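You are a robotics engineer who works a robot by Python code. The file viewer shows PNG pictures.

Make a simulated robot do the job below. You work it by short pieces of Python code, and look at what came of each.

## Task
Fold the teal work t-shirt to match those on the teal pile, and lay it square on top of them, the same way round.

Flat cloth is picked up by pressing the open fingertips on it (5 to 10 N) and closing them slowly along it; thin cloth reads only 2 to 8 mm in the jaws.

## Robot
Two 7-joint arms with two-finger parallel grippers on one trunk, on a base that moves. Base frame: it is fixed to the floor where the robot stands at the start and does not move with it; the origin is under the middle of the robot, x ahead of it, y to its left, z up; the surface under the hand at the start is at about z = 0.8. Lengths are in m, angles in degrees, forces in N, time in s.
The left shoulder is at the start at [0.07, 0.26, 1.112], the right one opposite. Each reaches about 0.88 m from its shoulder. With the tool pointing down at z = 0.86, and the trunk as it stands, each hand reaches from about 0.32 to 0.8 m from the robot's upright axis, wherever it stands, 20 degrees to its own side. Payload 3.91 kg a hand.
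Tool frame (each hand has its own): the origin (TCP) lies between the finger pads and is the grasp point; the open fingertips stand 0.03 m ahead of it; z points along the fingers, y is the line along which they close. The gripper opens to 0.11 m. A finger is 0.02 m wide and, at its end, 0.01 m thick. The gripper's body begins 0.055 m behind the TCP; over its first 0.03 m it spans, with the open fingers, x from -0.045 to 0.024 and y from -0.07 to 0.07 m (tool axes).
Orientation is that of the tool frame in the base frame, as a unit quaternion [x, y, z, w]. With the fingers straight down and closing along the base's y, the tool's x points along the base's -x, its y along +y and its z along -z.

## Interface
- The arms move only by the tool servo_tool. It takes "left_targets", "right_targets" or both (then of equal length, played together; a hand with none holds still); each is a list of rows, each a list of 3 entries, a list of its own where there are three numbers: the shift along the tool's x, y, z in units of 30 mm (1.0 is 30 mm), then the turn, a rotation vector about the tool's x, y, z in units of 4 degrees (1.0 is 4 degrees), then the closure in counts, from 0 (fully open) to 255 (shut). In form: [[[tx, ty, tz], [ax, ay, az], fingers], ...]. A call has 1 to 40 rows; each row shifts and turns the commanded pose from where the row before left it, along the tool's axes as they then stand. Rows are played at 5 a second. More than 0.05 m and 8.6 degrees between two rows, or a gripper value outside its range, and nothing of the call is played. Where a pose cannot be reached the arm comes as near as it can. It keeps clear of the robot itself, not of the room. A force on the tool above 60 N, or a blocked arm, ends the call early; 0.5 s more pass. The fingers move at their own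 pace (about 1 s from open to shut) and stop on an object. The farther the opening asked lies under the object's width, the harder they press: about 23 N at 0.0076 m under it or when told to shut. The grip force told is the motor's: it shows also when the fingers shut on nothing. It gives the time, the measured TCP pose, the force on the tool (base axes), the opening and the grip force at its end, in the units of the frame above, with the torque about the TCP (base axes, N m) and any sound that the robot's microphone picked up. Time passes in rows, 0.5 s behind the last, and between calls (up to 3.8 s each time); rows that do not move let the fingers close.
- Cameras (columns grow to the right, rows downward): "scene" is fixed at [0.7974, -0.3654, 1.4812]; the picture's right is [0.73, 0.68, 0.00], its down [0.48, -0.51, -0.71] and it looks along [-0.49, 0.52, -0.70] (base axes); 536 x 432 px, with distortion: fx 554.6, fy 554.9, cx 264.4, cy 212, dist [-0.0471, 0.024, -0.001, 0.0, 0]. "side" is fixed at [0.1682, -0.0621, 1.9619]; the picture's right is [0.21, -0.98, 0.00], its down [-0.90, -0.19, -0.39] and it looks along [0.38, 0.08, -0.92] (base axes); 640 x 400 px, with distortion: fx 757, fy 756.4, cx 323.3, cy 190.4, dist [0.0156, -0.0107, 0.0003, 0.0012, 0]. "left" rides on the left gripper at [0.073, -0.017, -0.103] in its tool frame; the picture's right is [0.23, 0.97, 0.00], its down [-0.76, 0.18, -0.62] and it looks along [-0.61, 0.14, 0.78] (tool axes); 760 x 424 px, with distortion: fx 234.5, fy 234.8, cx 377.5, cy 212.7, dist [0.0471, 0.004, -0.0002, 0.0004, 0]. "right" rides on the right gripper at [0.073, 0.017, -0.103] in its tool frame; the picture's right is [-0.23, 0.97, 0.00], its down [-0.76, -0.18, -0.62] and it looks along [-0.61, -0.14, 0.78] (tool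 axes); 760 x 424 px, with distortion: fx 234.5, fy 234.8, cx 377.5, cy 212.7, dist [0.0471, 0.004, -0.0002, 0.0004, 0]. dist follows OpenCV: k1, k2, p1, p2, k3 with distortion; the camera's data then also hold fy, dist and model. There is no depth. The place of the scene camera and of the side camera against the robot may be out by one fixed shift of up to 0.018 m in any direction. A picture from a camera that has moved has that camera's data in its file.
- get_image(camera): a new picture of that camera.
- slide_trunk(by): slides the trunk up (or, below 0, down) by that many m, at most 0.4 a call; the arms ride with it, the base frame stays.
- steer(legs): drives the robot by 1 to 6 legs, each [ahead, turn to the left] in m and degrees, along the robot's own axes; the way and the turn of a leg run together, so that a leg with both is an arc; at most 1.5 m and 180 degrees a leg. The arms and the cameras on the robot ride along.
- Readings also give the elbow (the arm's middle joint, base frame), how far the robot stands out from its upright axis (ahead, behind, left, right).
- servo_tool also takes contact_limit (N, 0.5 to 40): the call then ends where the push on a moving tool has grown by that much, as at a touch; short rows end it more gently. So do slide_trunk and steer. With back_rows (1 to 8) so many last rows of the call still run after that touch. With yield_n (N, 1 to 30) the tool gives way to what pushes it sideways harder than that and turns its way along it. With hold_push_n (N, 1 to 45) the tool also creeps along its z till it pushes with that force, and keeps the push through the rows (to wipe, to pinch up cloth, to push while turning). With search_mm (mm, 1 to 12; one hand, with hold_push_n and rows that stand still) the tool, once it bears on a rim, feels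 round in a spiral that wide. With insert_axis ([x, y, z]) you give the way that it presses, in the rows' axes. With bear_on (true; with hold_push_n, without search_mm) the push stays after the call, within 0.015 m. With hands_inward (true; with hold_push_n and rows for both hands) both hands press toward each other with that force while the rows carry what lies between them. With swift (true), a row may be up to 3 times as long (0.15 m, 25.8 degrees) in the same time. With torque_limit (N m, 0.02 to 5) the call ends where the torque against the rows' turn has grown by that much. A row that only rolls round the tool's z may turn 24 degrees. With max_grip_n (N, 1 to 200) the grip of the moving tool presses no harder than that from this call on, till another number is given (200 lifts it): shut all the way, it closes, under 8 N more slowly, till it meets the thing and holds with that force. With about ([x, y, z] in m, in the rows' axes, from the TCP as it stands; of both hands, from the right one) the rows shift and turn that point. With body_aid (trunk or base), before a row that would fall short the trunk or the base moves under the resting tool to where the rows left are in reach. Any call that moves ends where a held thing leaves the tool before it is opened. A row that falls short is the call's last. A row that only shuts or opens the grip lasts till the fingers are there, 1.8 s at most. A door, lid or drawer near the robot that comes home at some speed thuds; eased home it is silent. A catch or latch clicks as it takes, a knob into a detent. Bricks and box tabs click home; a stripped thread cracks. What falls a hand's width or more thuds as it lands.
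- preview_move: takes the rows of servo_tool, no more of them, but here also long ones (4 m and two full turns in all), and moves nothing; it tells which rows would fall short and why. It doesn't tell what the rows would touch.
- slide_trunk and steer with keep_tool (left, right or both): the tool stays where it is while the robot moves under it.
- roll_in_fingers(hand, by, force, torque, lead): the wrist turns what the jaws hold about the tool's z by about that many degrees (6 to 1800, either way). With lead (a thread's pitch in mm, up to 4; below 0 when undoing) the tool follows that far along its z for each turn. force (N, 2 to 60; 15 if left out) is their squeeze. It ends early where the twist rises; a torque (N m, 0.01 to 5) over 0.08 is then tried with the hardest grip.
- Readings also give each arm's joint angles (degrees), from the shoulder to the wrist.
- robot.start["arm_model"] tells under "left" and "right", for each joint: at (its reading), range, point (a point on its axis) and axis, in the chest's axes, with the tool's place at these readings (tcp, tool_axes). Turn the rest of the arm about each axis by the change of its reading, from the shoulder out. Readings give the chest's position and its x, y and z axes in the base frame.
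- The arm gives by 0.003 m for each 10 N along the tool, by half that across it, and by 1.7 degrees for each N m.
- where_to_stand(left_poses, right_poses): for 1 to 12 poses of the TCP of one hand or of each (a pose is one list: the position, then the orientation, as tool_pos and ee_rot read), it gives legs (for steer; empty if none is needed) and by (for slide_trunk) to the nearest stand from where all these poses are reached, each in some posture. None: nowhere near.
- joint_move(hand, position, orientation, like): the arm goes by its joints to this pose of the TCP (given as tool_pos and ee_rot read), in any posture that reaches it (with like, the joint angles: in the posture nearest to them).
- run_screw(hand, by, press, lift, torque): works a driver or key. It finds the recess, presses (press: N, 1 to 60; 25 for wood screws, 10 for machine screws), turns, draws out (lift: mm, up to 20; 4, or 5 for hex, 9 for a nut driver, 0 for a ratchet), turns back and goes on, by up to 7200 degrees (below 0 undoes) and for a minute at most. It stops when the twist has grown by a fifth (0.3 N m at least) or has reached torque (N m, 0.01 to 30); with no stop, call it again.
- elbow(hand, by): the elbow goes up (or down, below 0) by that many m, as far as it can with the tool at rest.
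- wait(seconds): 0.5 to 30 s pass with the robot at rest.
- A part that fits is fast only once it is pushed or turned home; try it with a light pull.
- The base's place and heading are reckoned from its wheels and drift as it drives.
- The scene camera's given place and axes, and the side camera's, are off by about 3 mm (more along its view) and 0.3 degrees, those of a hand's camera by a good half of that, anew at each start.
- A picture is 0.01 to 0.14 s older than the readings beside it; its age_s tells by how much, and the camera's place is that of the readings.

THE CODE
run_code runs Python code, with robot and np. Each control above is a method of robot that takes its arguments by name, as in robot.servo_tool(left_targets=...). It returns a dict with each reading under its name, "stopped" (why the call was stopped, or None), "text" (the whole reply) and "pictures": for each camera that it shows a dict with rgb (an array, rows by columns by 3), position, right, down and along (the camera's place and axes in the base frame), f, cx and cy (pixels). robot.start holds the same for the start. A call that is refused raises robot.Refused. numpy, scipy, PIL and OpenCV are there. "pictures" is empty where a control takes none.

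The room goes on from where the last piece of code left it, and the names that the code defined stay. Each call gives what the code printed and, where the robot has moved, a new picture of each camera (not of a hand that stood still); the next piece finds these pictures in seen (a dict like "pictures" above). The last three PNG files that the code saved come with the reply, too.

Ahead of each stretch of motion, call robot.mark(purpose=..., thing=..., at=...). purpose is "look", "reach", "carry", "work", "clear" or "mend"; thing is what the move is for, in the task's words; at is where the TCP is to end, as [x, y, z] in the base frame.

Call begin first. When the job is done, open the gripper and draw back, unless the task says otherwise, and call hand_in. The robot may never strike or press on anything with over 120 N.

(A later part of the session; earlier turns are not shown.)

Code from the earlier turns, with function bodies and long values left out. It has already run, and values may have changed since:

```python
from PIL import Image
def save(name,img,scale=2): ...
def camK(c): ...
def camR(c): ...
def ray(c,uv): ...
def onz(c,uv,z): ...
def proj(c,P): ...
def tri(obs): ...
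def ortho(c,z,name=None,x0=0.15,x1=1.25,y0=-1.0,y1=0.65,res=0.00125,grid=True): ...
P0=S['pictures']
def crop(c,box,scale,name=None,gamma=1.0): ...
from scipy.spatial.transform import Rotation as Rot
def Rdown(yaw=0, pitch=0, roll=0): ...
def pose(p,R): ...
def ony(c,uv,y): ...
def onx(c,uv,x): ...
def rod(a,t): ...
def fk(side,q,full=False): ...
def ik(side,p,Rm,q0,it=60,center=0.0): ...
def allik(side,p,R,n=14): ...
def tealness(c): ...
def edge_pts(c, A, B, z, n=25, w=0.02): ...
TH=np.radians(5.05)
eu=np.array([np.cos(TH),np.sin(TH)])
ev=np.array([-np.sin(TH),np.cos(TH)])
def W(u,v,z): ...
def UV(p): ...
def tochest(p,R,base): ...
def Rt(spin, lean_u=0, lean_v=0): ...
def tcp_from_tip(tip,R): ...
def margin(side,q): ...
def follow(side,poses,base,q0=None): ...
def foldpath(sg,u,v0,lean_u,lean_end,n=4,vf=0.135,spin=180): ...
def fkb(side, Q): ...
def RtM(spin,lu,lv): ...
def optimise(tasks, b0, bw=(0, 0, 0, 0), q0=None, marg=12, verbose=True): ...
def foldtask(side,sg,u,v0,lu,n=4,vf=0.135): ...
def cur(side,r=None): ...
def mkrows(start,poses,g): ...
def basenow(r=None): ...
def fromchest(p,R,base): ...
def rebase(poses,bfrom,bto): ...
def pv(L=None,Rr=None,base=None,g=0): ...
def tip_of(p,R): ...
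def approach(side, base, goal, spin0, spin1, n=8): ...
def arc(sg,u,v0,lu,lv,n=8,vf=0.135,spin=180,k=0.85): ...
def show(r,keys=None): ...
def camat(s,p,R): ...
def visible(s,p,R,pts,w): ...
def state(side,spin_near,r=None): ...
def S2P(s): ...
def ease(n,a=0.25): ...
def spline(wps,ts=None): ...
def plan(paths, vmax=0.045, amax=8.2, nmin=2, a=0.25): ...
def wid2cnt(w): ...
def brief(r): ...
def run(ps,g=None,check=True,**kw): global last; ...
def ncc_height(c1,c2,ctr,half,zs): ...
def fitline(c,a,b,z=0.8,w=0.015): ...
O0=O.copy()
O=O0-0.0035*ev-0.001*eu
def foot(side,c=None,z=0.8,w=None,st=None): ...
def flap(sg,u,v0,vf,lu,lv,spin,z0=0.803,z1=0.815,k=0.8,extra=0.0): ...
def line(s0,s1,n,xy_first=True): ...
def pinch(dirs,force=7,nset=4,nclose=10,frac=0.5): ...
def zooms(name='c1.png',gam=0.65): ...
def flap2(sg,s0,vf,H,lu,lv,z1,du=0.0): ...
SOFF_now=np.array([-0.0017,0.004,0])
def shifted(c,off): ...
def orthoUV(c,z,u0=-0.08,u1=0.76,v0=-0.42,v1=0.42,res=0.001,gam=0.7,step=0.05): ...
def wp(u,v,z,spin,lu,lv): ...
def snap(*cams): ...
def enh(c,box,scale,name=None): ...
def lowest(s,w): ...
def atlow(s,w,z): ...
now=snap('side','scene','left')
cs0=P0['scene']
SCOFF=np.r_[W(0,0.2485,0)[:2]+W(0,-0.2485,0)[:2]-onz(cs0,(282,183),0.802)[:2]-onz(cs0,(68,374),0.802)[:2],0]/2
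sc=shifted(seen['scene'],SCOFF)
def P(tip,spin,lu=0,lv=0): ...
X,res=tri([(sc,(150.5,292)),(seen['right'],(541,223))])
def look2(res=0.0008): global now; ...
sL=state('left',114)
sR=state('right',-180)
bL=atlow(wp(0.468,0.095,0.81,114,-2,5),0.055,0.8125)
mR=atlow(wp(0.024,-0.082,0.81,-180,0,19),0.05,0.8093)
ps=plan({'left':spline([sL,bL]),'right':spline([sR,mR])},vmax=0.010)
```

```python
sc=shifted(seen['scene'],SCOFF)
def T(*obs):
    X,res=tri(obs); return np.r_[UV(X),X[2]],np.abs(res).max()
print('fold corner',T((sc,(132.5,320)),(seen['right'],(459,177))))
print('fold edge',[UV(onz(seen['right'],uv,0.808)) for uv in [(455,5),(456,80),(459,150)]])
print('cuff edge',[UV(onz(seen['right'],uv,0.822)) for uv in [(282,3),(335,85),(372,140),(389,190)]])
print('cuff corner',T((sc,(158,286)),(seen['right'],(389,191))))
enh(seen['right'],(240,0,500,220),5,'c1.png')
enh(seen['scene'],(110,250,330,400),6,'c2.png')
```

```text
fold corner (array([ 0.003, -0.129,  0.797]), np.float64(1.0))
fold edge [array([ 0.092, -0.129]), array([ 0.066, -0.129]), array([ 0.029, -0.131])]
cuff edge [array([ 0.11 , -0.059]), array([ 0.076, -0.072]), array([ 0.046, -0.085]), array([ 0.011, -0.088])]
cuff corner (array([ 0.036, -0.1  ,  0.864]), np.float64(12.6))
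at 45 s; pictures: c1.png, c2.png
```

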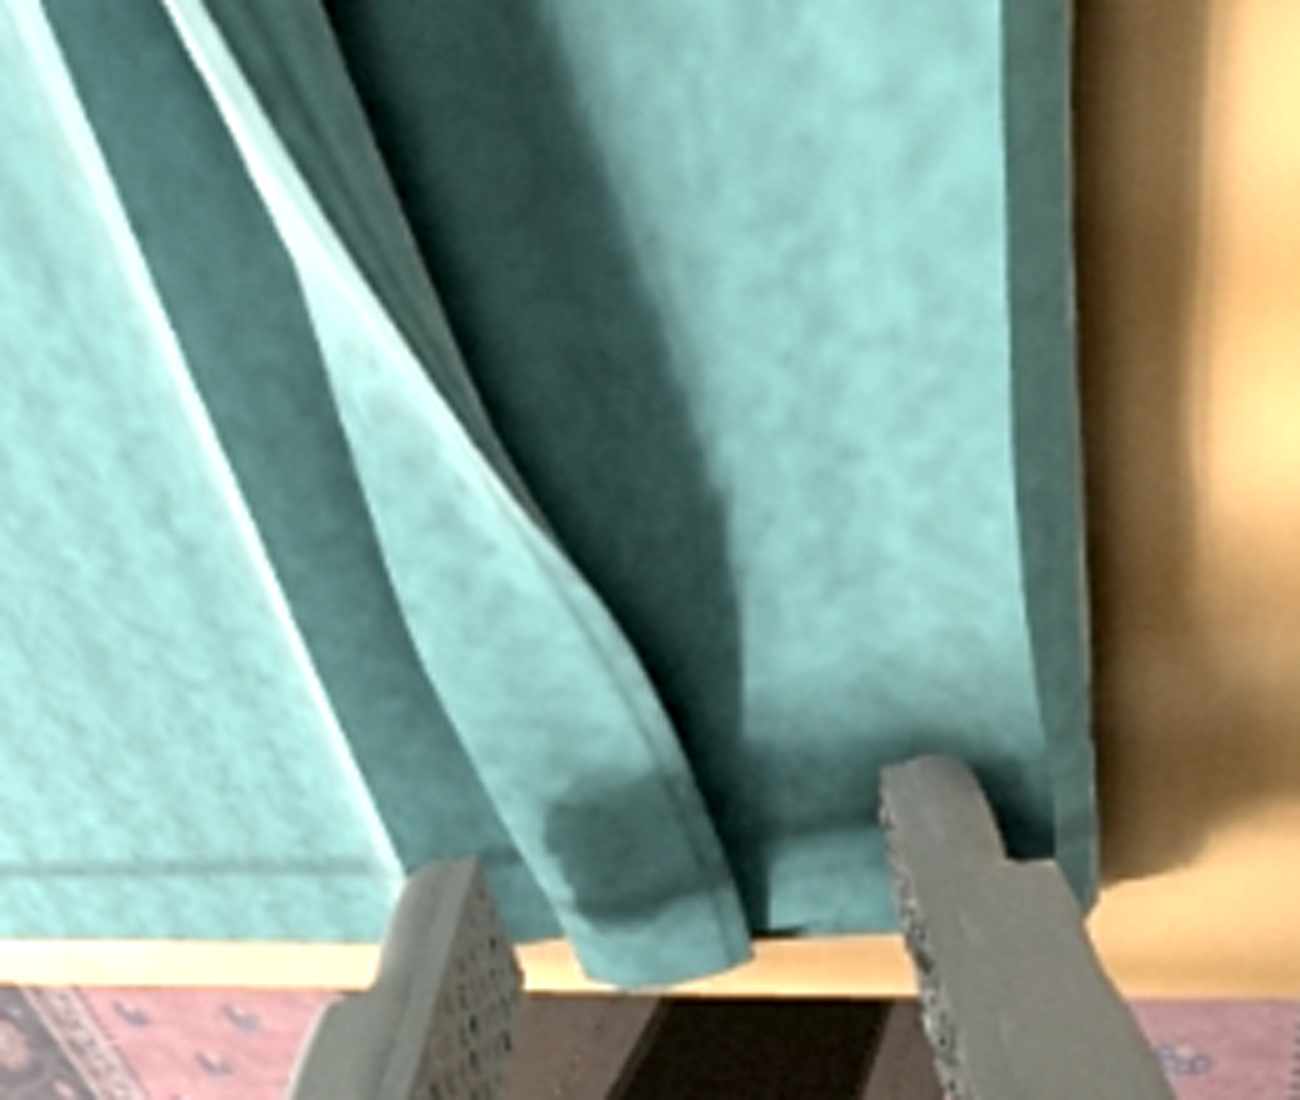

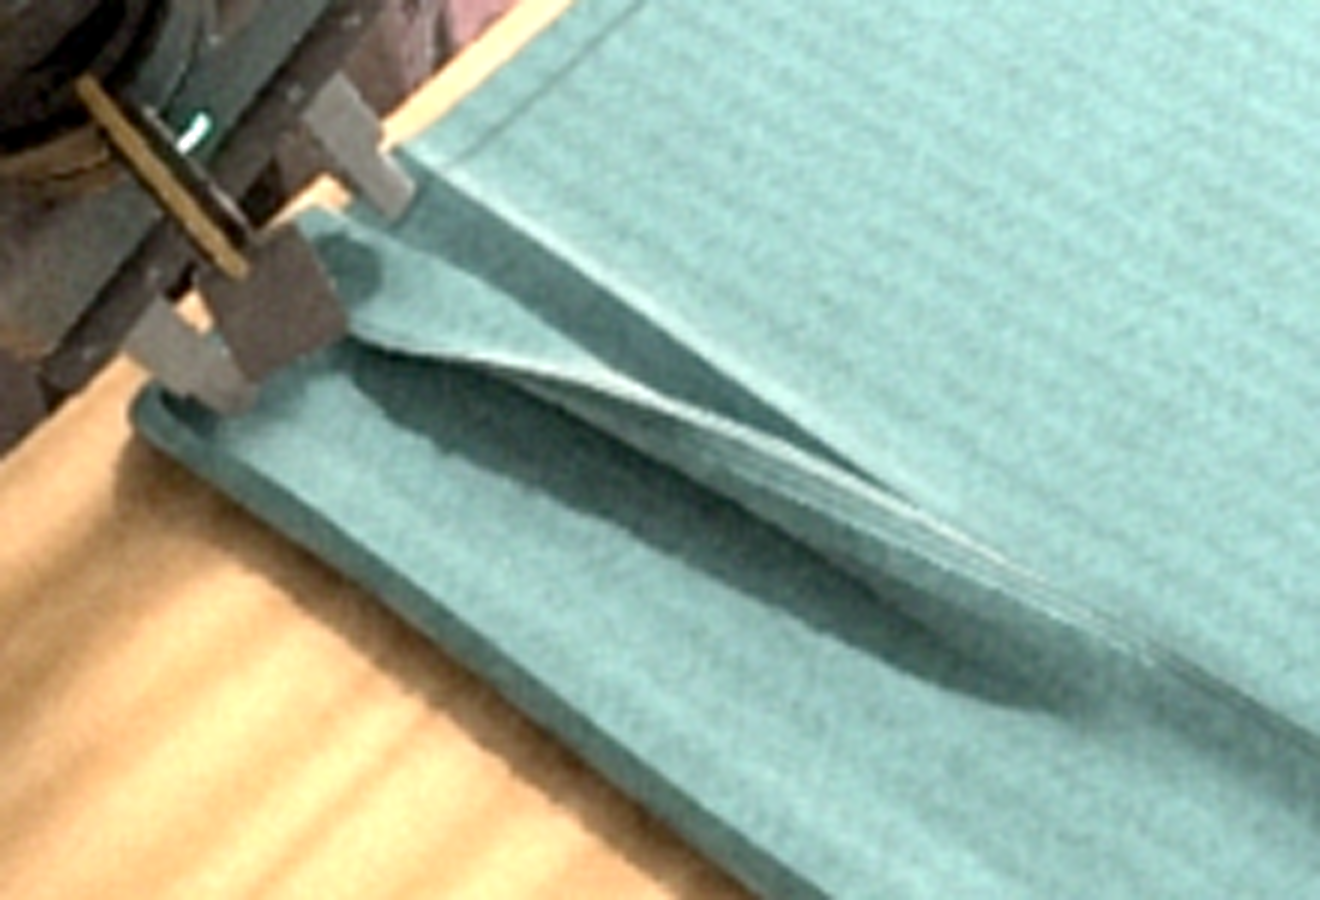

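```python
sL=state('left',114); sR=state('right',-180)
Rw=[atlow(wp(0.024,-0.083,0.81,-180,0,19),0.05,0.8063),atlow(wp(0.024,-0.087,0.81,-180,0,19),0.05,0.806),atlow(wp(0.024,-0.092,0.81,-180,0,19),0.05,0.806),atlow(wp(0.024,-0.092,0.81,-180,0,19),0.05,0.812),atlow(wp(0.026,-0.09,0.81,-180,0,19),0.05,0.821)]
f=spline([Rw[-1],atlow(wp(0.045,-0.072,0.81,-180,0,20),0.05,0.817),atlow(wp(0.045,-0.045,0.81,-180,0,24),0.05,0.816),atlow(wp(0.035,0.02,0.81,-180,0,32),0.05,0.818)])
pr=[S2P(s) for s in Rw]+plan({'right':f},vmax=0.014)['right']; n=len(pr)
eL=wp(0.37,0.0,0.95,140,0,0)
fL=spline([sL,wp(0.455,0.095,0.86,118,-2,4),eL])
pl=[S2P(fL(t)) for t in ease(n)]
robot.mark(purpose='work',thing='teal work t-shirt, smooth the hem cuff',at=list(pr[-1][0]))
run({'left':pl,'right':pr}); look2()
```

```text
NOT RUN: left hand would fall short: row 5, 6, 7, 8, 9 (row 5: joint 3, 5 at its end (1 is at the shoulder); short by 0.014 m and 2.0 degrees; another posture of the arm reaches the last pose; with body_aid the robot looks for a place from which the rows are in reach)
right hand would fall short: row 16 (row 16: the arm would meet the robot's body; short by 0.005 m and 0.0 degrees; the last pose is in reach with the trunk moved by 0.05 m; with body_aid the robot looks for a place from which the rows are in reach)
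at 45 s; pictures: scene, side, c1.png, c2.png
```

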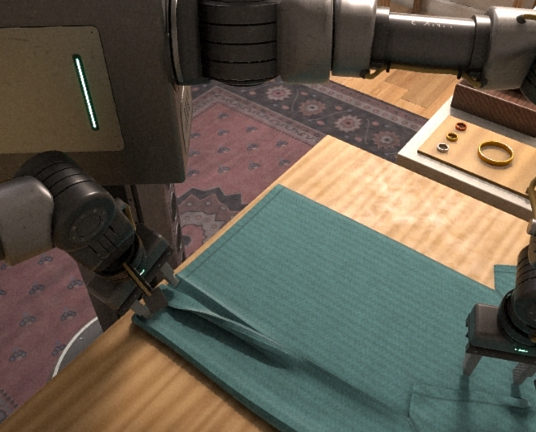

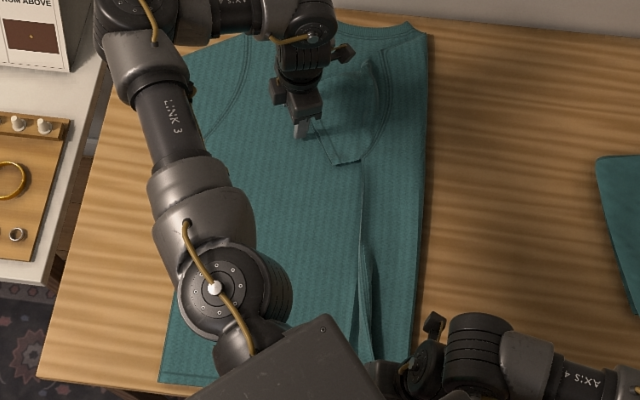

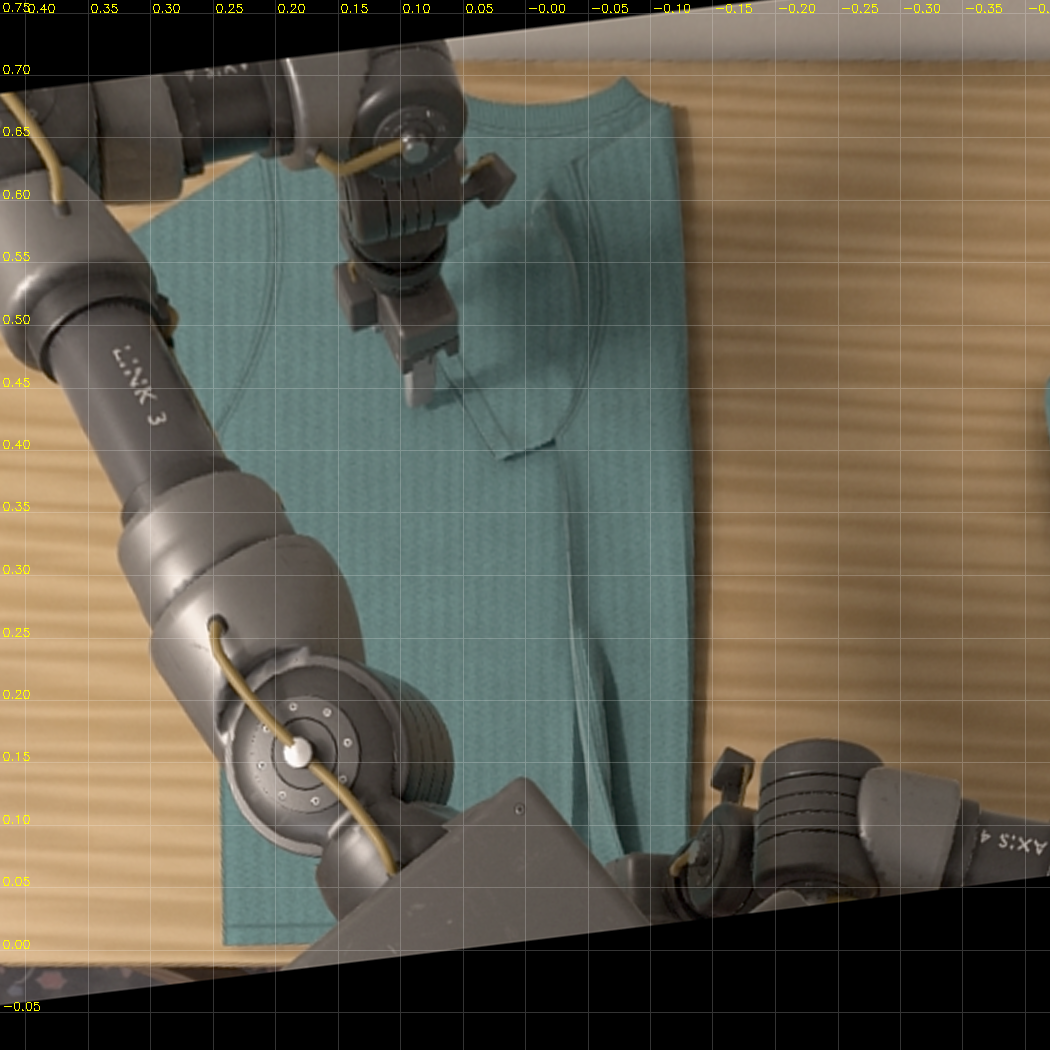

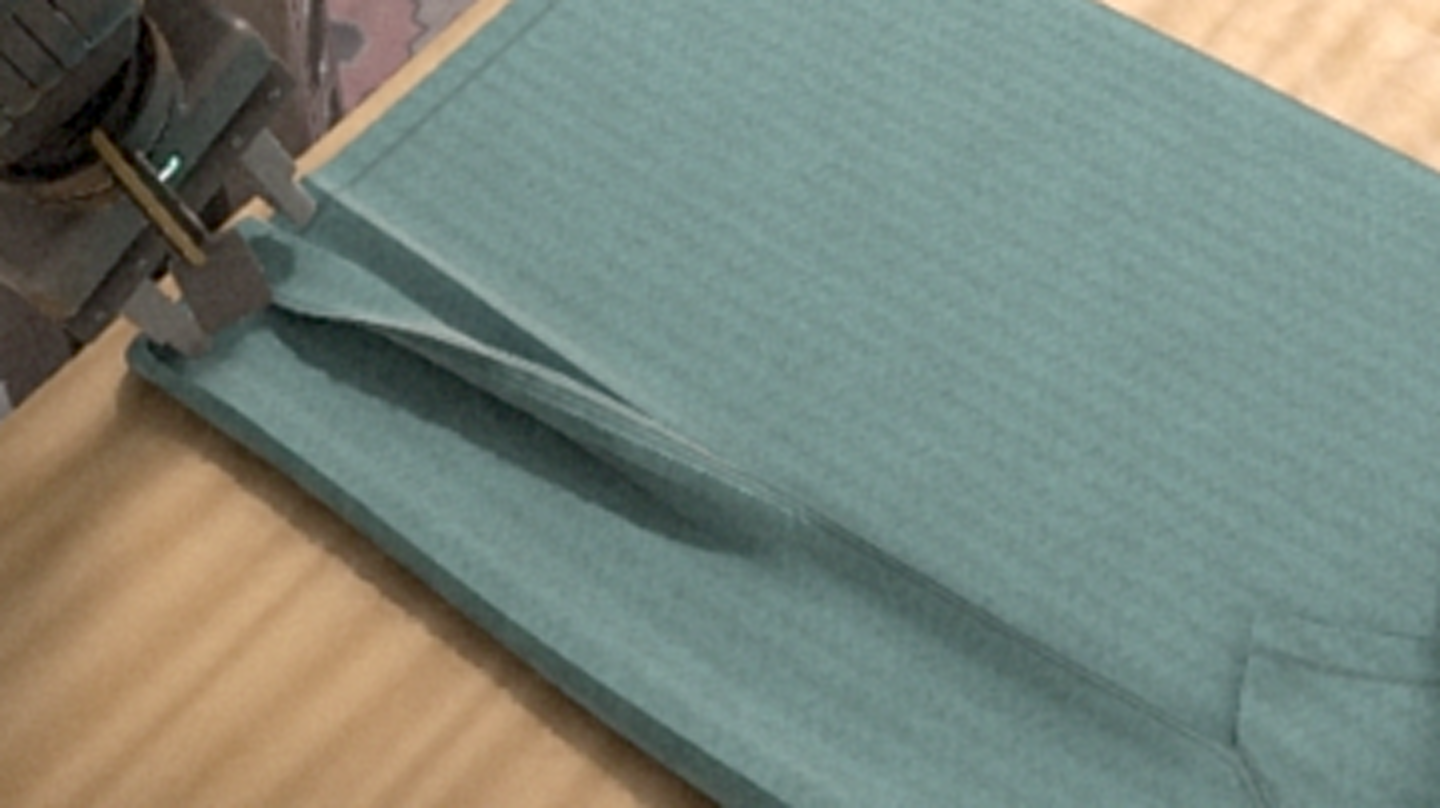

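```python
f=spline([Rw[-1],atlow(wp(0.045,-0.072,0.81,-180,0,20),0.05,0.817),atlow(wp(0.045,-0.045,0.81,-180,0,24),0.05,0.816),atlow(wp(0.04,0.014,0.81,-180,0,34),0.05,0.818)])
pr=[S2P(s) for s in Rw]+plan({'right':f},vmax=0.014)['right']; n=len(pr)
eL=wp(0.33,-0.13,0.96,95,0,-12)
fL=spline([sL,wp(0.46,0.065,0.87,112,0,-8),eL])
pl=[S2P(fL(t)) for t in ease(n)]
robot.mark(purpose='work',thing='teal work t-shirt, smooth the hem cuff',at=list(pr[-1][0]))
if run({'left':pl,'right':pr}): look2()
```

```text
NOT RUN: left hand would fall short: row 7 (row 7: joint 5 at its end (1 is at the shoulder); short by 0.012 m and 1.0 degrees; another posture of the arm reaches the last pose; with body_aid the robot looks for a place from which the rows are in reach)
at 45 s; pictures: scene, side
```

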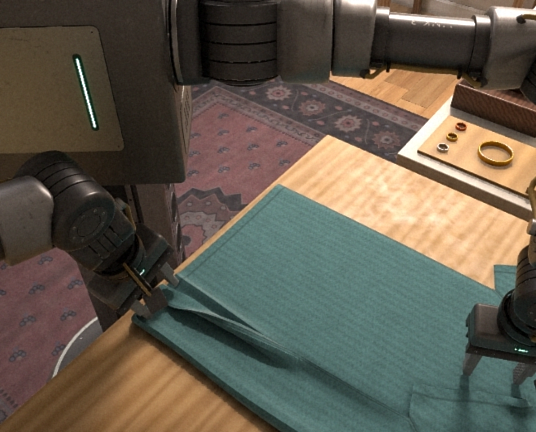

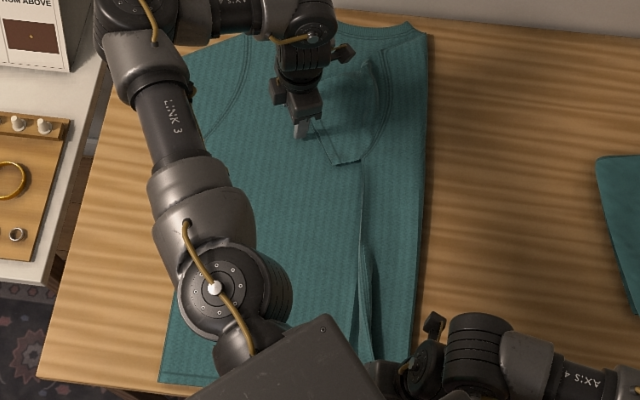

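```python
eL=wp(0.35,-0.17,0.95,95,0,-12)
fL=spline([sL,wp(0.465,0.05,0.862,112,0,-16),wp(0.42,-0.06,0.915,104,0,-18),eL])
pl=[S2P(fL(t)) for t in ease(n)]
if run({'left':pl,'right':pr}): look2()
```

```text
t 48.9 stopped: None
  left tip [ 0.671 -0.156  0.95 ] uv [ 0.35 -0.17] F [-0.1, -0.2, 0.1] w 0.0551 gf 0.1 q [116.0, 56.4, -112.4, 127.0, -71.0, 4.6, -53.5]
  right tip [0.346 0.001 0.837] uv [0.04  0.014] F [-0.1, -0.2, -0.2] w 0.0499 gf 0.0 q [74.3, -22.3, -98.9, 110.1, -58.6, -7.9, -14.5]
  > left joints allow a turn about the tool's z of: [110.0, -220.0]
  > right joints allow a turn about the tool's z of: [170.0, -90.0]
  base [  0.12   -0.05  -46.179   0.059]
at 49 s; pictures: scene, right, left, side, c1.png, c2.png
```

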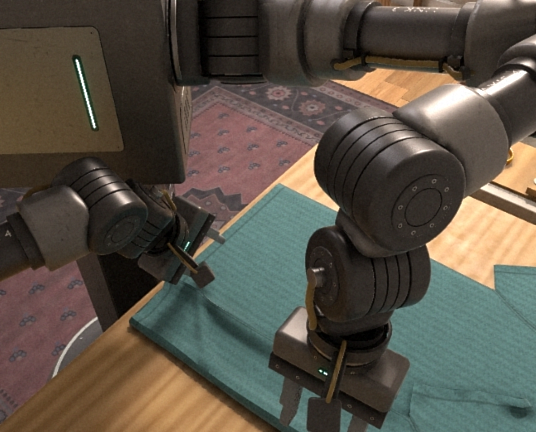

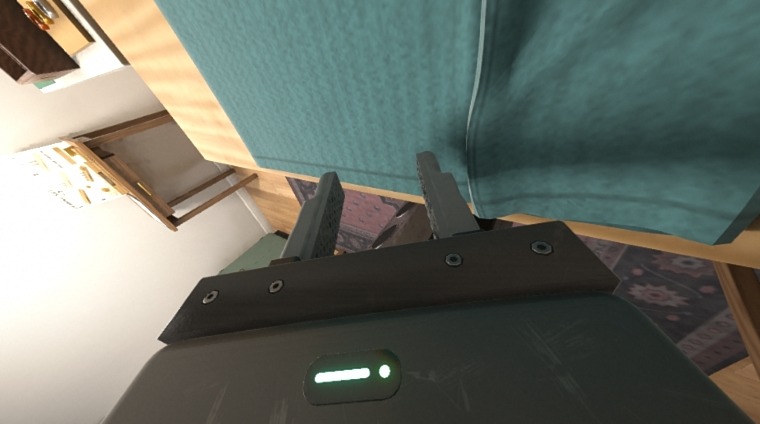

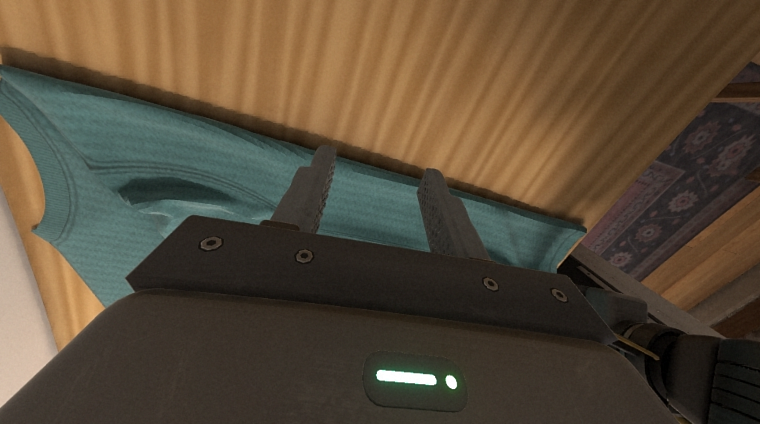

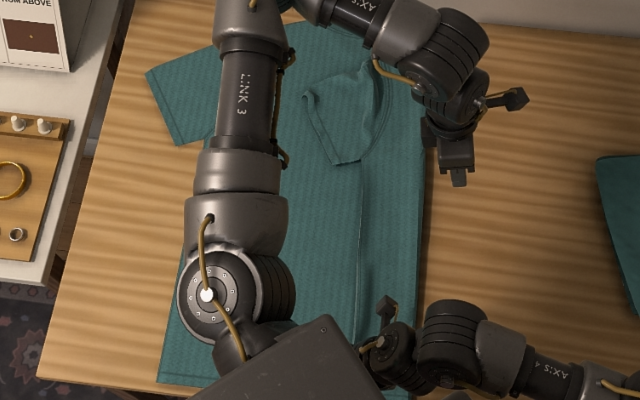

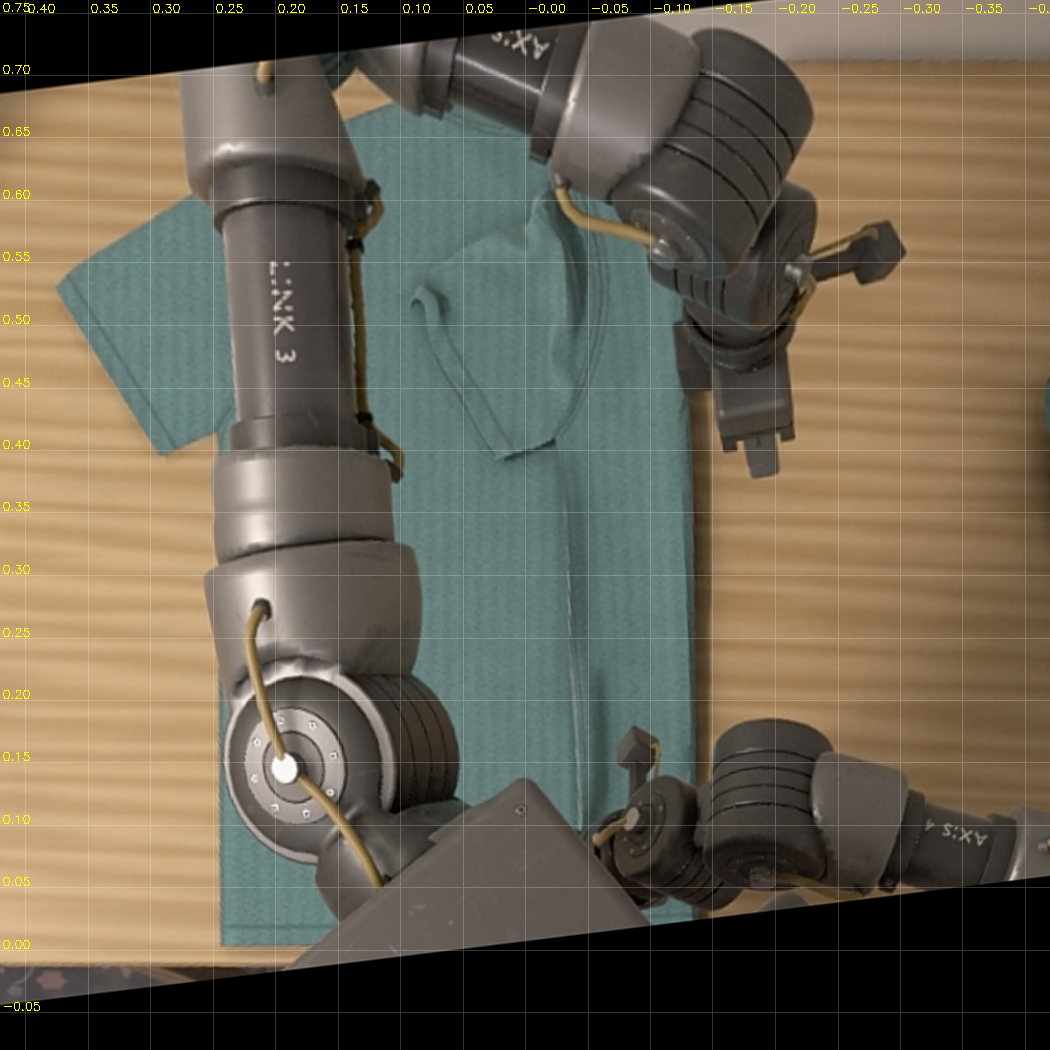

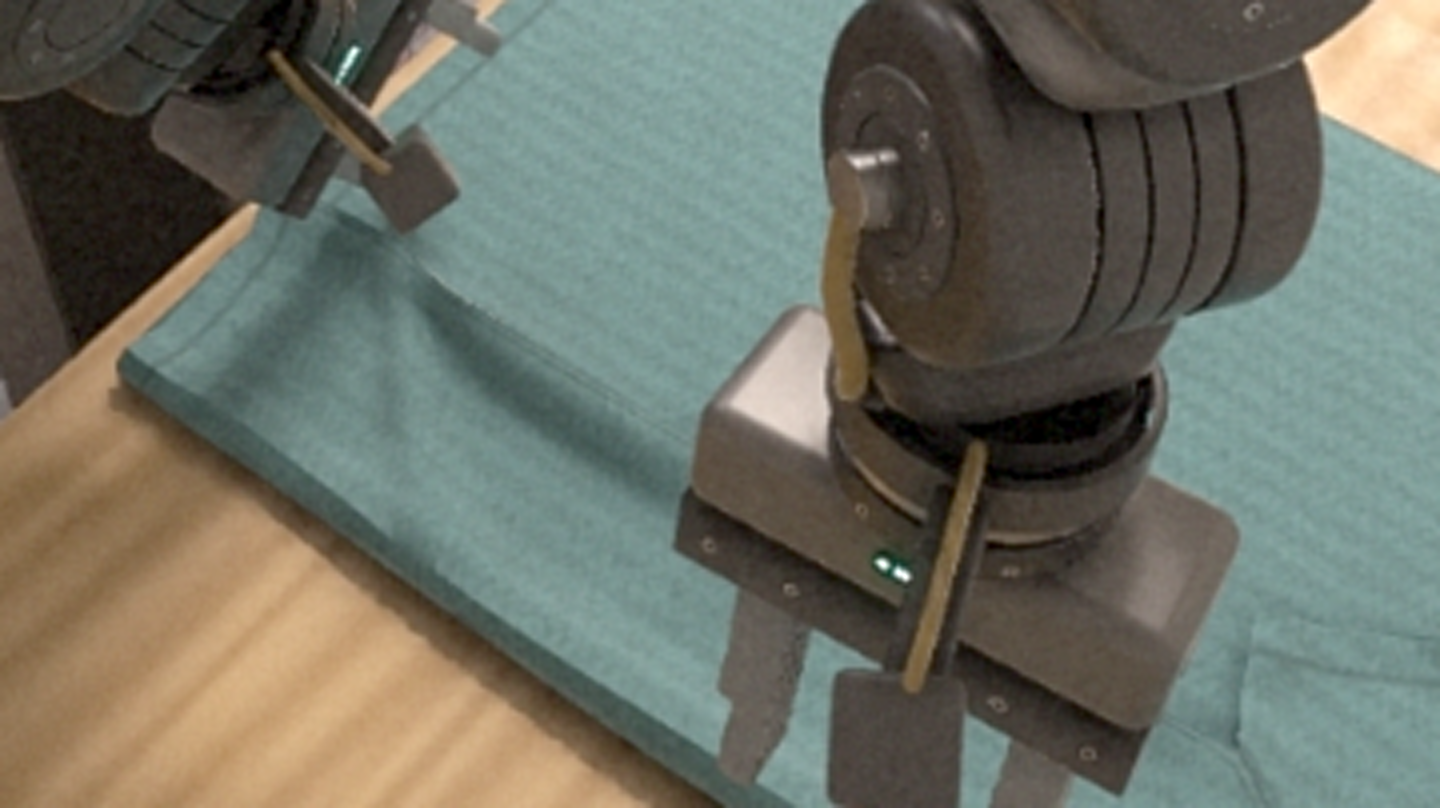

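```python
P7=dict(seen); P7.update(now)
def pose2state(p,R,spin_near):
    e=(Rot.from_euler('z',-TH)*R*Rot.from_quat([0,1,0,0]).inv()).as_euler('zyx',degrees=True)
    return np.r_[tip_of(p,R),e[0]+360*np.round((spin_near-e[0])/360),-e[1],e[2]]
b=basenow(); b2=(0.137,-0.028,56,b[3])
tL=pose2state(*rebase([S2P(wp(0.07,0.28,0.94,180,0,0))],b2,b)[0],78)
tR=pose2state(*rebase([S2P(wp(0.33,0.26,0.97,-180,8,0))],b2,b)[0],-282)
print(tL,tR)
sL=state('left',95); sR=state('right',-180)
fR=spline([sR,wp(0.045,-0.06,0.875,-185,0,24),wp(0.03,-0.25,0.94,-215,0,3),tR])
fL=spline([sL,sL+(tL-sL)*0.15,tL],[0,0.4,1])
ps=plan({'left':fL,'right':fR}); print(len(ps['left']),min(np.linalg.norm(a[0]-c[0]) for a,c in zip(ps['left'],ps['right'])))
robot.mark(purpose='reach',thing='teal work t-shirt, left sleeve and hem corner',at=list(W(0.53,0.35,0.835)))
if run(ps,{'left':wid2cnt(0.04),'right':wid2cnt(0.04)}):
    last=robot.steer(legs=[[0.0,60],[0.028,42]]); brief(last)
```

```text
[ 0.364 -0.323  0.94  77.821 -0.    -0.   ] [   0.312   -0.579    0.97  -282.064   -1.683   -7.822]
20 0.25538300806414166
t 53.6 stopped: None
  left tip [ 0.363 -0.322  0.942] uv [ 0.029 -0.309] F [0.0, -0.1, -0.1] w 0.0401 gf 0.0 q [111.7, -3.4, -101.2, 117.9, -68.7, 13.3, -19.4]
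  right tip [ 0.312 -0.579  0.97 ] uv [-0.046 -0.56 ] F [0.3, -0.6, -0.1] w 0.0398 gf 0.1 q [119.1, 25.3, -118.3, 110.8, -72.6, 13.3, 42.3]
  > left joints allow a turn about the tool's z of: [150.0, -190.0]
  > right joints allow a turn about the tool's z of: [130.0, -220.0]
  base [  0.12   -0.05  -46.179   0.06 ]
t 58.7 stopped: None
  left tip [0.345 0.269 0.942] uv [0.063 0.282] F [0.0, 0.0, -0.3] w 0.0401 gf 0.1 q [111.6, -3.4, -101.2, 117.8, -68.7, 13.3, -19.4]
  right tip [0.607 0.282 0.97 ] uv [0.324 0.272] F [0.1, 0.3, -0.1] w 0.0398 gf 0.2 q [119.0, 25.4, -118.2, 110.9, -72.7, 13.3, 42.3]
  base [ 0.142 -0.035 58.27   0.06 ]
at 59 s; pictures: scene, right, left, side
```

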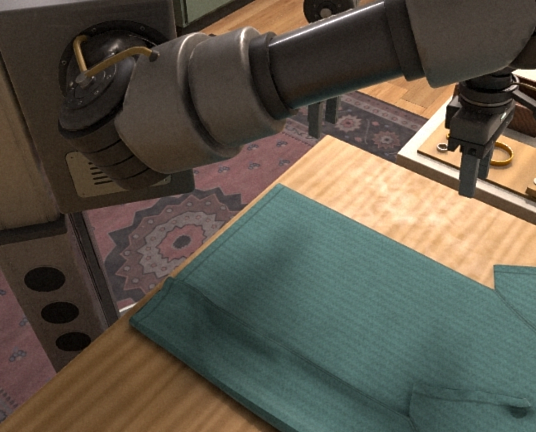

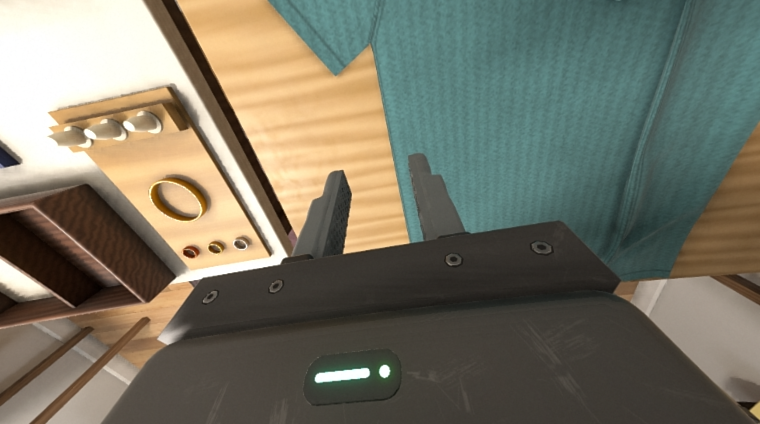

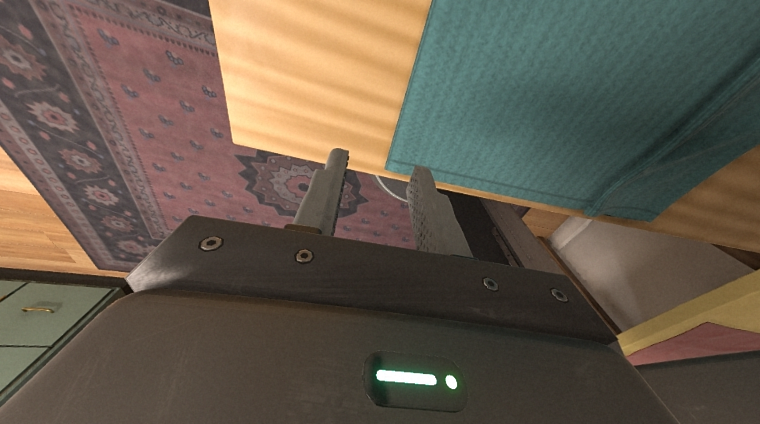

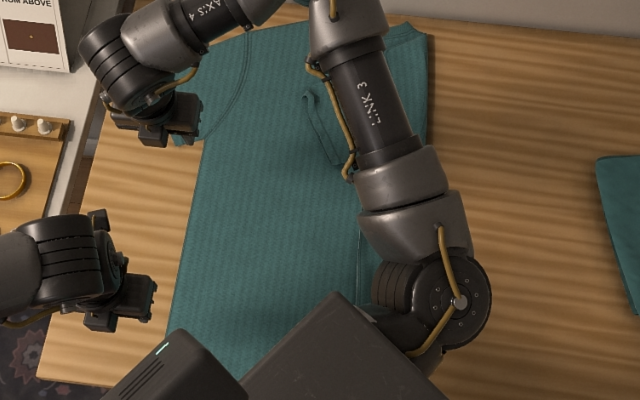

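```python
Oref=O.copy(); THref=TH
def setframe(o,th):
    global O,TH,eu,ev
    O=np.array(o); TH=th; eu=np.array([np.cos(TH),np.sin(TH)]); ev=np.array([-np.sin(TH),np.cos(TH)])
def fixedcam(c,name):
    d=dict(c); p=np.array(c['position'])+(SOFF_now if name=='side' else SCOFF); Rz=Rot.from_euler('z',TH-THref)
    d['position']=Rz.apply(p-np.r_[Oref,0])+np.r_[O,0]
    for k in ('right','down','along'): d[k]=Rz.apply(np.array(c[k],float))
    return d
def look2(res=0.0008,box=(100,170,500,432),sc=3):
    global now
    now=snap('side','scene')
    Image.fromarray(orthoUV(fixedcam(now['side'],'side'),0.803,res=res)).save('c1.png')
    crop(now['scene'],box,sc,'c2.png',0.7)
# reference: start frame, where the shirt frame was O0
def UV0(p): d=np.array(p[:2])-O0; return np.array([d@np.array([np.cos(THref),np.sin(THref)]),d@np.array([-np.sin(THref),np.cos(THref)])])
TC=UV0(onz(P0['left'],(579.5,45),0.8)); print('table corner ref',TC)
cs=fixedcam(P7['side'],'side')
ref={'hem':UV(onz(cs,(156.5,382),0.802)),'slow':UV(onz(cs,(178,146),0.802)),'pit':UV(onz(cs,(205,139.5),0.802))}; print(ref)
obs={'tc':UV(onz(seen['left'],(233,143.5),0.8)),'hem':UV(onz(seen['left'],(385.5,169.5),0.802)),'slow':UV(onz(seen['right'],(336.5,75),0.802)),'pit':UV(onz(seen['right'],(371,45),0.802))}; print(obs)
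for s in ('left','right'):
    q=fitline(seen[s],(0.01,0.2485),(0.39,0.2485),0.802,0.02); pf=np.polyfit(q[:,0],q[:,1],1); print(s,len(q),q[:,0].min().round(2),q[:,0].max().round(2),np.polyval(pf,[0,0.4]))
q=fitline(fixedcam(seen['side'],'side'),(0.01,0.2485),(0.39,0.2485),0.802,0.02); pf=np.polyfit(q[:,0],q[:,1],1); print('side',np.polyval(pf,[0,0.4]))
a=orthoUV(seen['left'],0.802,-0.06,0.2,-0.2,0.46,0.0006); Image.fromarray(a).save('c1.png')
a=orthoUV(seen['right'],0.802,0.0,0.55,-0.2,0.46,0.0006); Image.fromarray(a).save('c2.png')
```

```text
table corner ref [-0.013  0.428]
{'hem': array([0.004, 0.242]), 'slow': array([0.396, 0.288]), 'pit': array([0.414, 0.245])}
{'tc': array([-0.02 ,  0.437]), 'hem': array([-0.003,  0.252]), 'slow': array([0.384, 0.313]), 'pit': array([0.403, 0.27 ])}
left 10 0.01 0.15 [0.255 0.268]
right 12 0.14 0.31 [0.256 0.27 ]
side [0.244 0.247]
at 59 s; pictures: c1.png, c2.png
```

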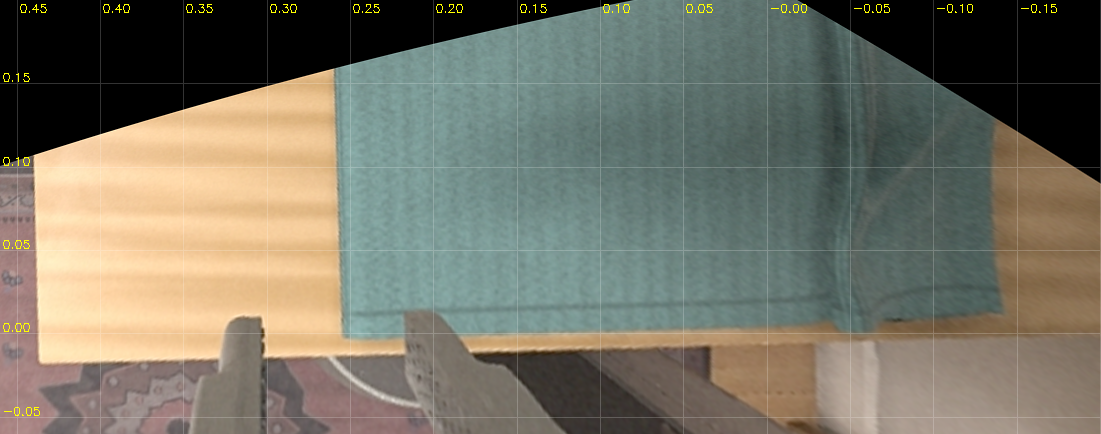

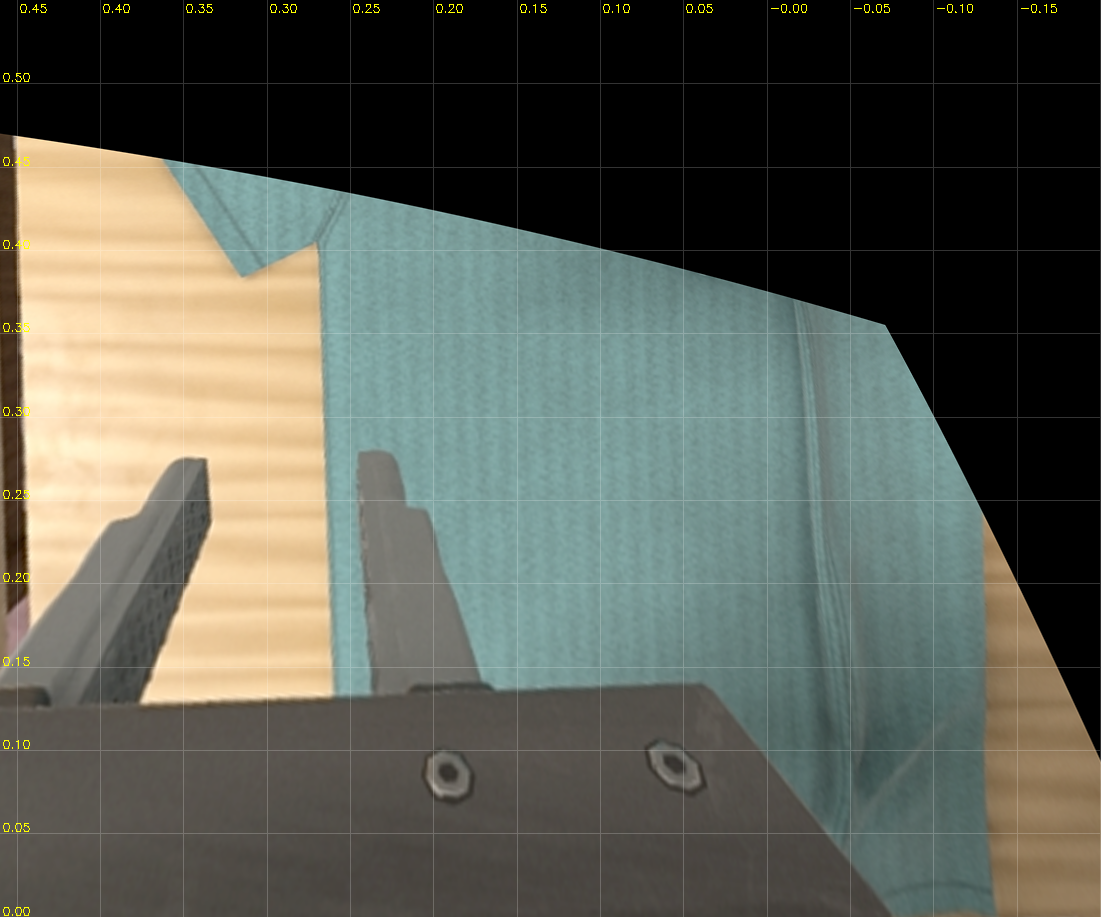

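```python
def refit(refs,obss):
    A=np.array(refs,float); B=np.array([W(*b,0)[:2] for b in obss]); a0=A.mean(0); b0=B.mean(0)
    H=(A-a0).T@(B-b0); th=np.arctan2(H[0,1]-H[1,0],H[0,0]+H[1,1]); Rm=np.array([[np.cos(th),-np.sin(th)],[np.sin(th),np.cos(th)]])
    o=b0-Rm@a0; print('dTH',np.degrees(th-TH),'dO',o-O,'res',np.abs(A@Rm.T+o-B).max()); setframe(o,th)
refit([(-0.013,0.428),(0.004,0.244),(0.396,0.290),(0.414,0.247)],[(-0.020,0.437),(-0.003,0.255),(0.384,0.313),(0.403,0.270)])
sL=state('left',180); sR=state('right',-180)
for lu in (10,15,20):
    gL=wp(0.023,0.211,0.825,180,0,0); gR=wp(0.529+lu*0.0002,0.337,0.825,-180,lu,0)
    ps=plan({'left':spline([sL,gL]),'right':spline([sR,wp(0.47,0.325,0.905,-180,lu,0),gR])})
    fL=flap2(1,wp(0.023,0.193,0.803,180,0,0),0.154,0.042,[0,0,0],[-3,-6,-8],0.816,0.003)
    fR=flap2(1,wp(0.53,0.319,0.804,-180,lu,0),0.160,0.125,[8,5,5],[12,28,40],0.818,0.008)
    fo=plan({'left':fL,'right':fR})
    print(lu,len(ps['left']),pv(ps['left']+[S2P(wp(0.023,0.211,0.802,180,0,0))]+fo['left'],ps['right']+[S2P(wp(0.532,0.337,0.802,-180,lu,0))]+fo['right'])[:400])
```

```text
dTH 1.5452281030094872 dO [-0.002  0.011] res 0.005691810149450416
10 8 every row is in reach
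15 8 every row is in reach
20 8 every row is in reach
at 59 s; pictures: scene, side
```

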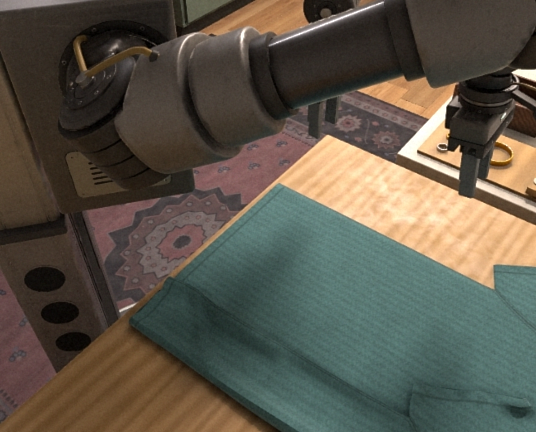

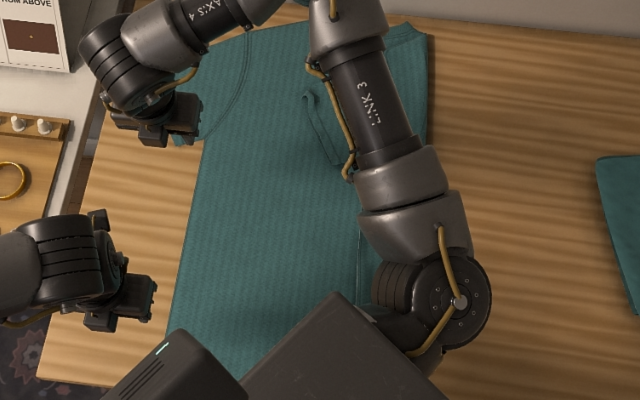

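```python
gL=wp(0.023,0.211,0.823,180,0,0); gR=wp(0.531,0.337,0.825,-180,10,0)
ps=plan({'left':spline([sL,gL]),'right':spline([sR,wp(0.47,0.325,0.905,-180,10,0),gR])},vmax=0.04)
robot.mark(purpose='reach',thing='teal work t-shirt, left sleeve and hem corner',at=list(ps['right'][-1][0]))
run(ps)
def feet(z=0.803,name='c1.png'):
    n=snap('left','right')
    a=foot('left',n['left'],z)[150:800,750:1550]; b=foot('right',n['right'],z)[150:800,750:1550]
    Image.fromarray((255*(np.hstack([a,b])/255.)**0.7).astype(np.uint8)).save(name); return n
n_=feet()
```

```text
t 61.2 stopped: None
  left tip [0.305 0.207 0.823] uv [0.023 0.212] F [-0.2, 0.0, -0.2] w 0.0401 gf 0.1 q [97.3, -12.4, -110.7, 124.6, -67.4, -6.5, -7.2]
  right tip [0.794 0.39  0.825] uv [0.53  0.338] F [-0.1, 0.2, -0.4] w 0.0398 gf 0.2 q [93.1, 14.2, -126.8, 42.5, -65.2, 18.2, -4.5]
  > left joints allow a turn about the tool's z of: [160.0, -180.0]
  > right joints allow a turn about the tool's z of: [210.0, -180.0]
  base [ 0.142 -0.034 58.265  0.059]
at 61 s; pictures: scene, right, left, side, c1.png
```

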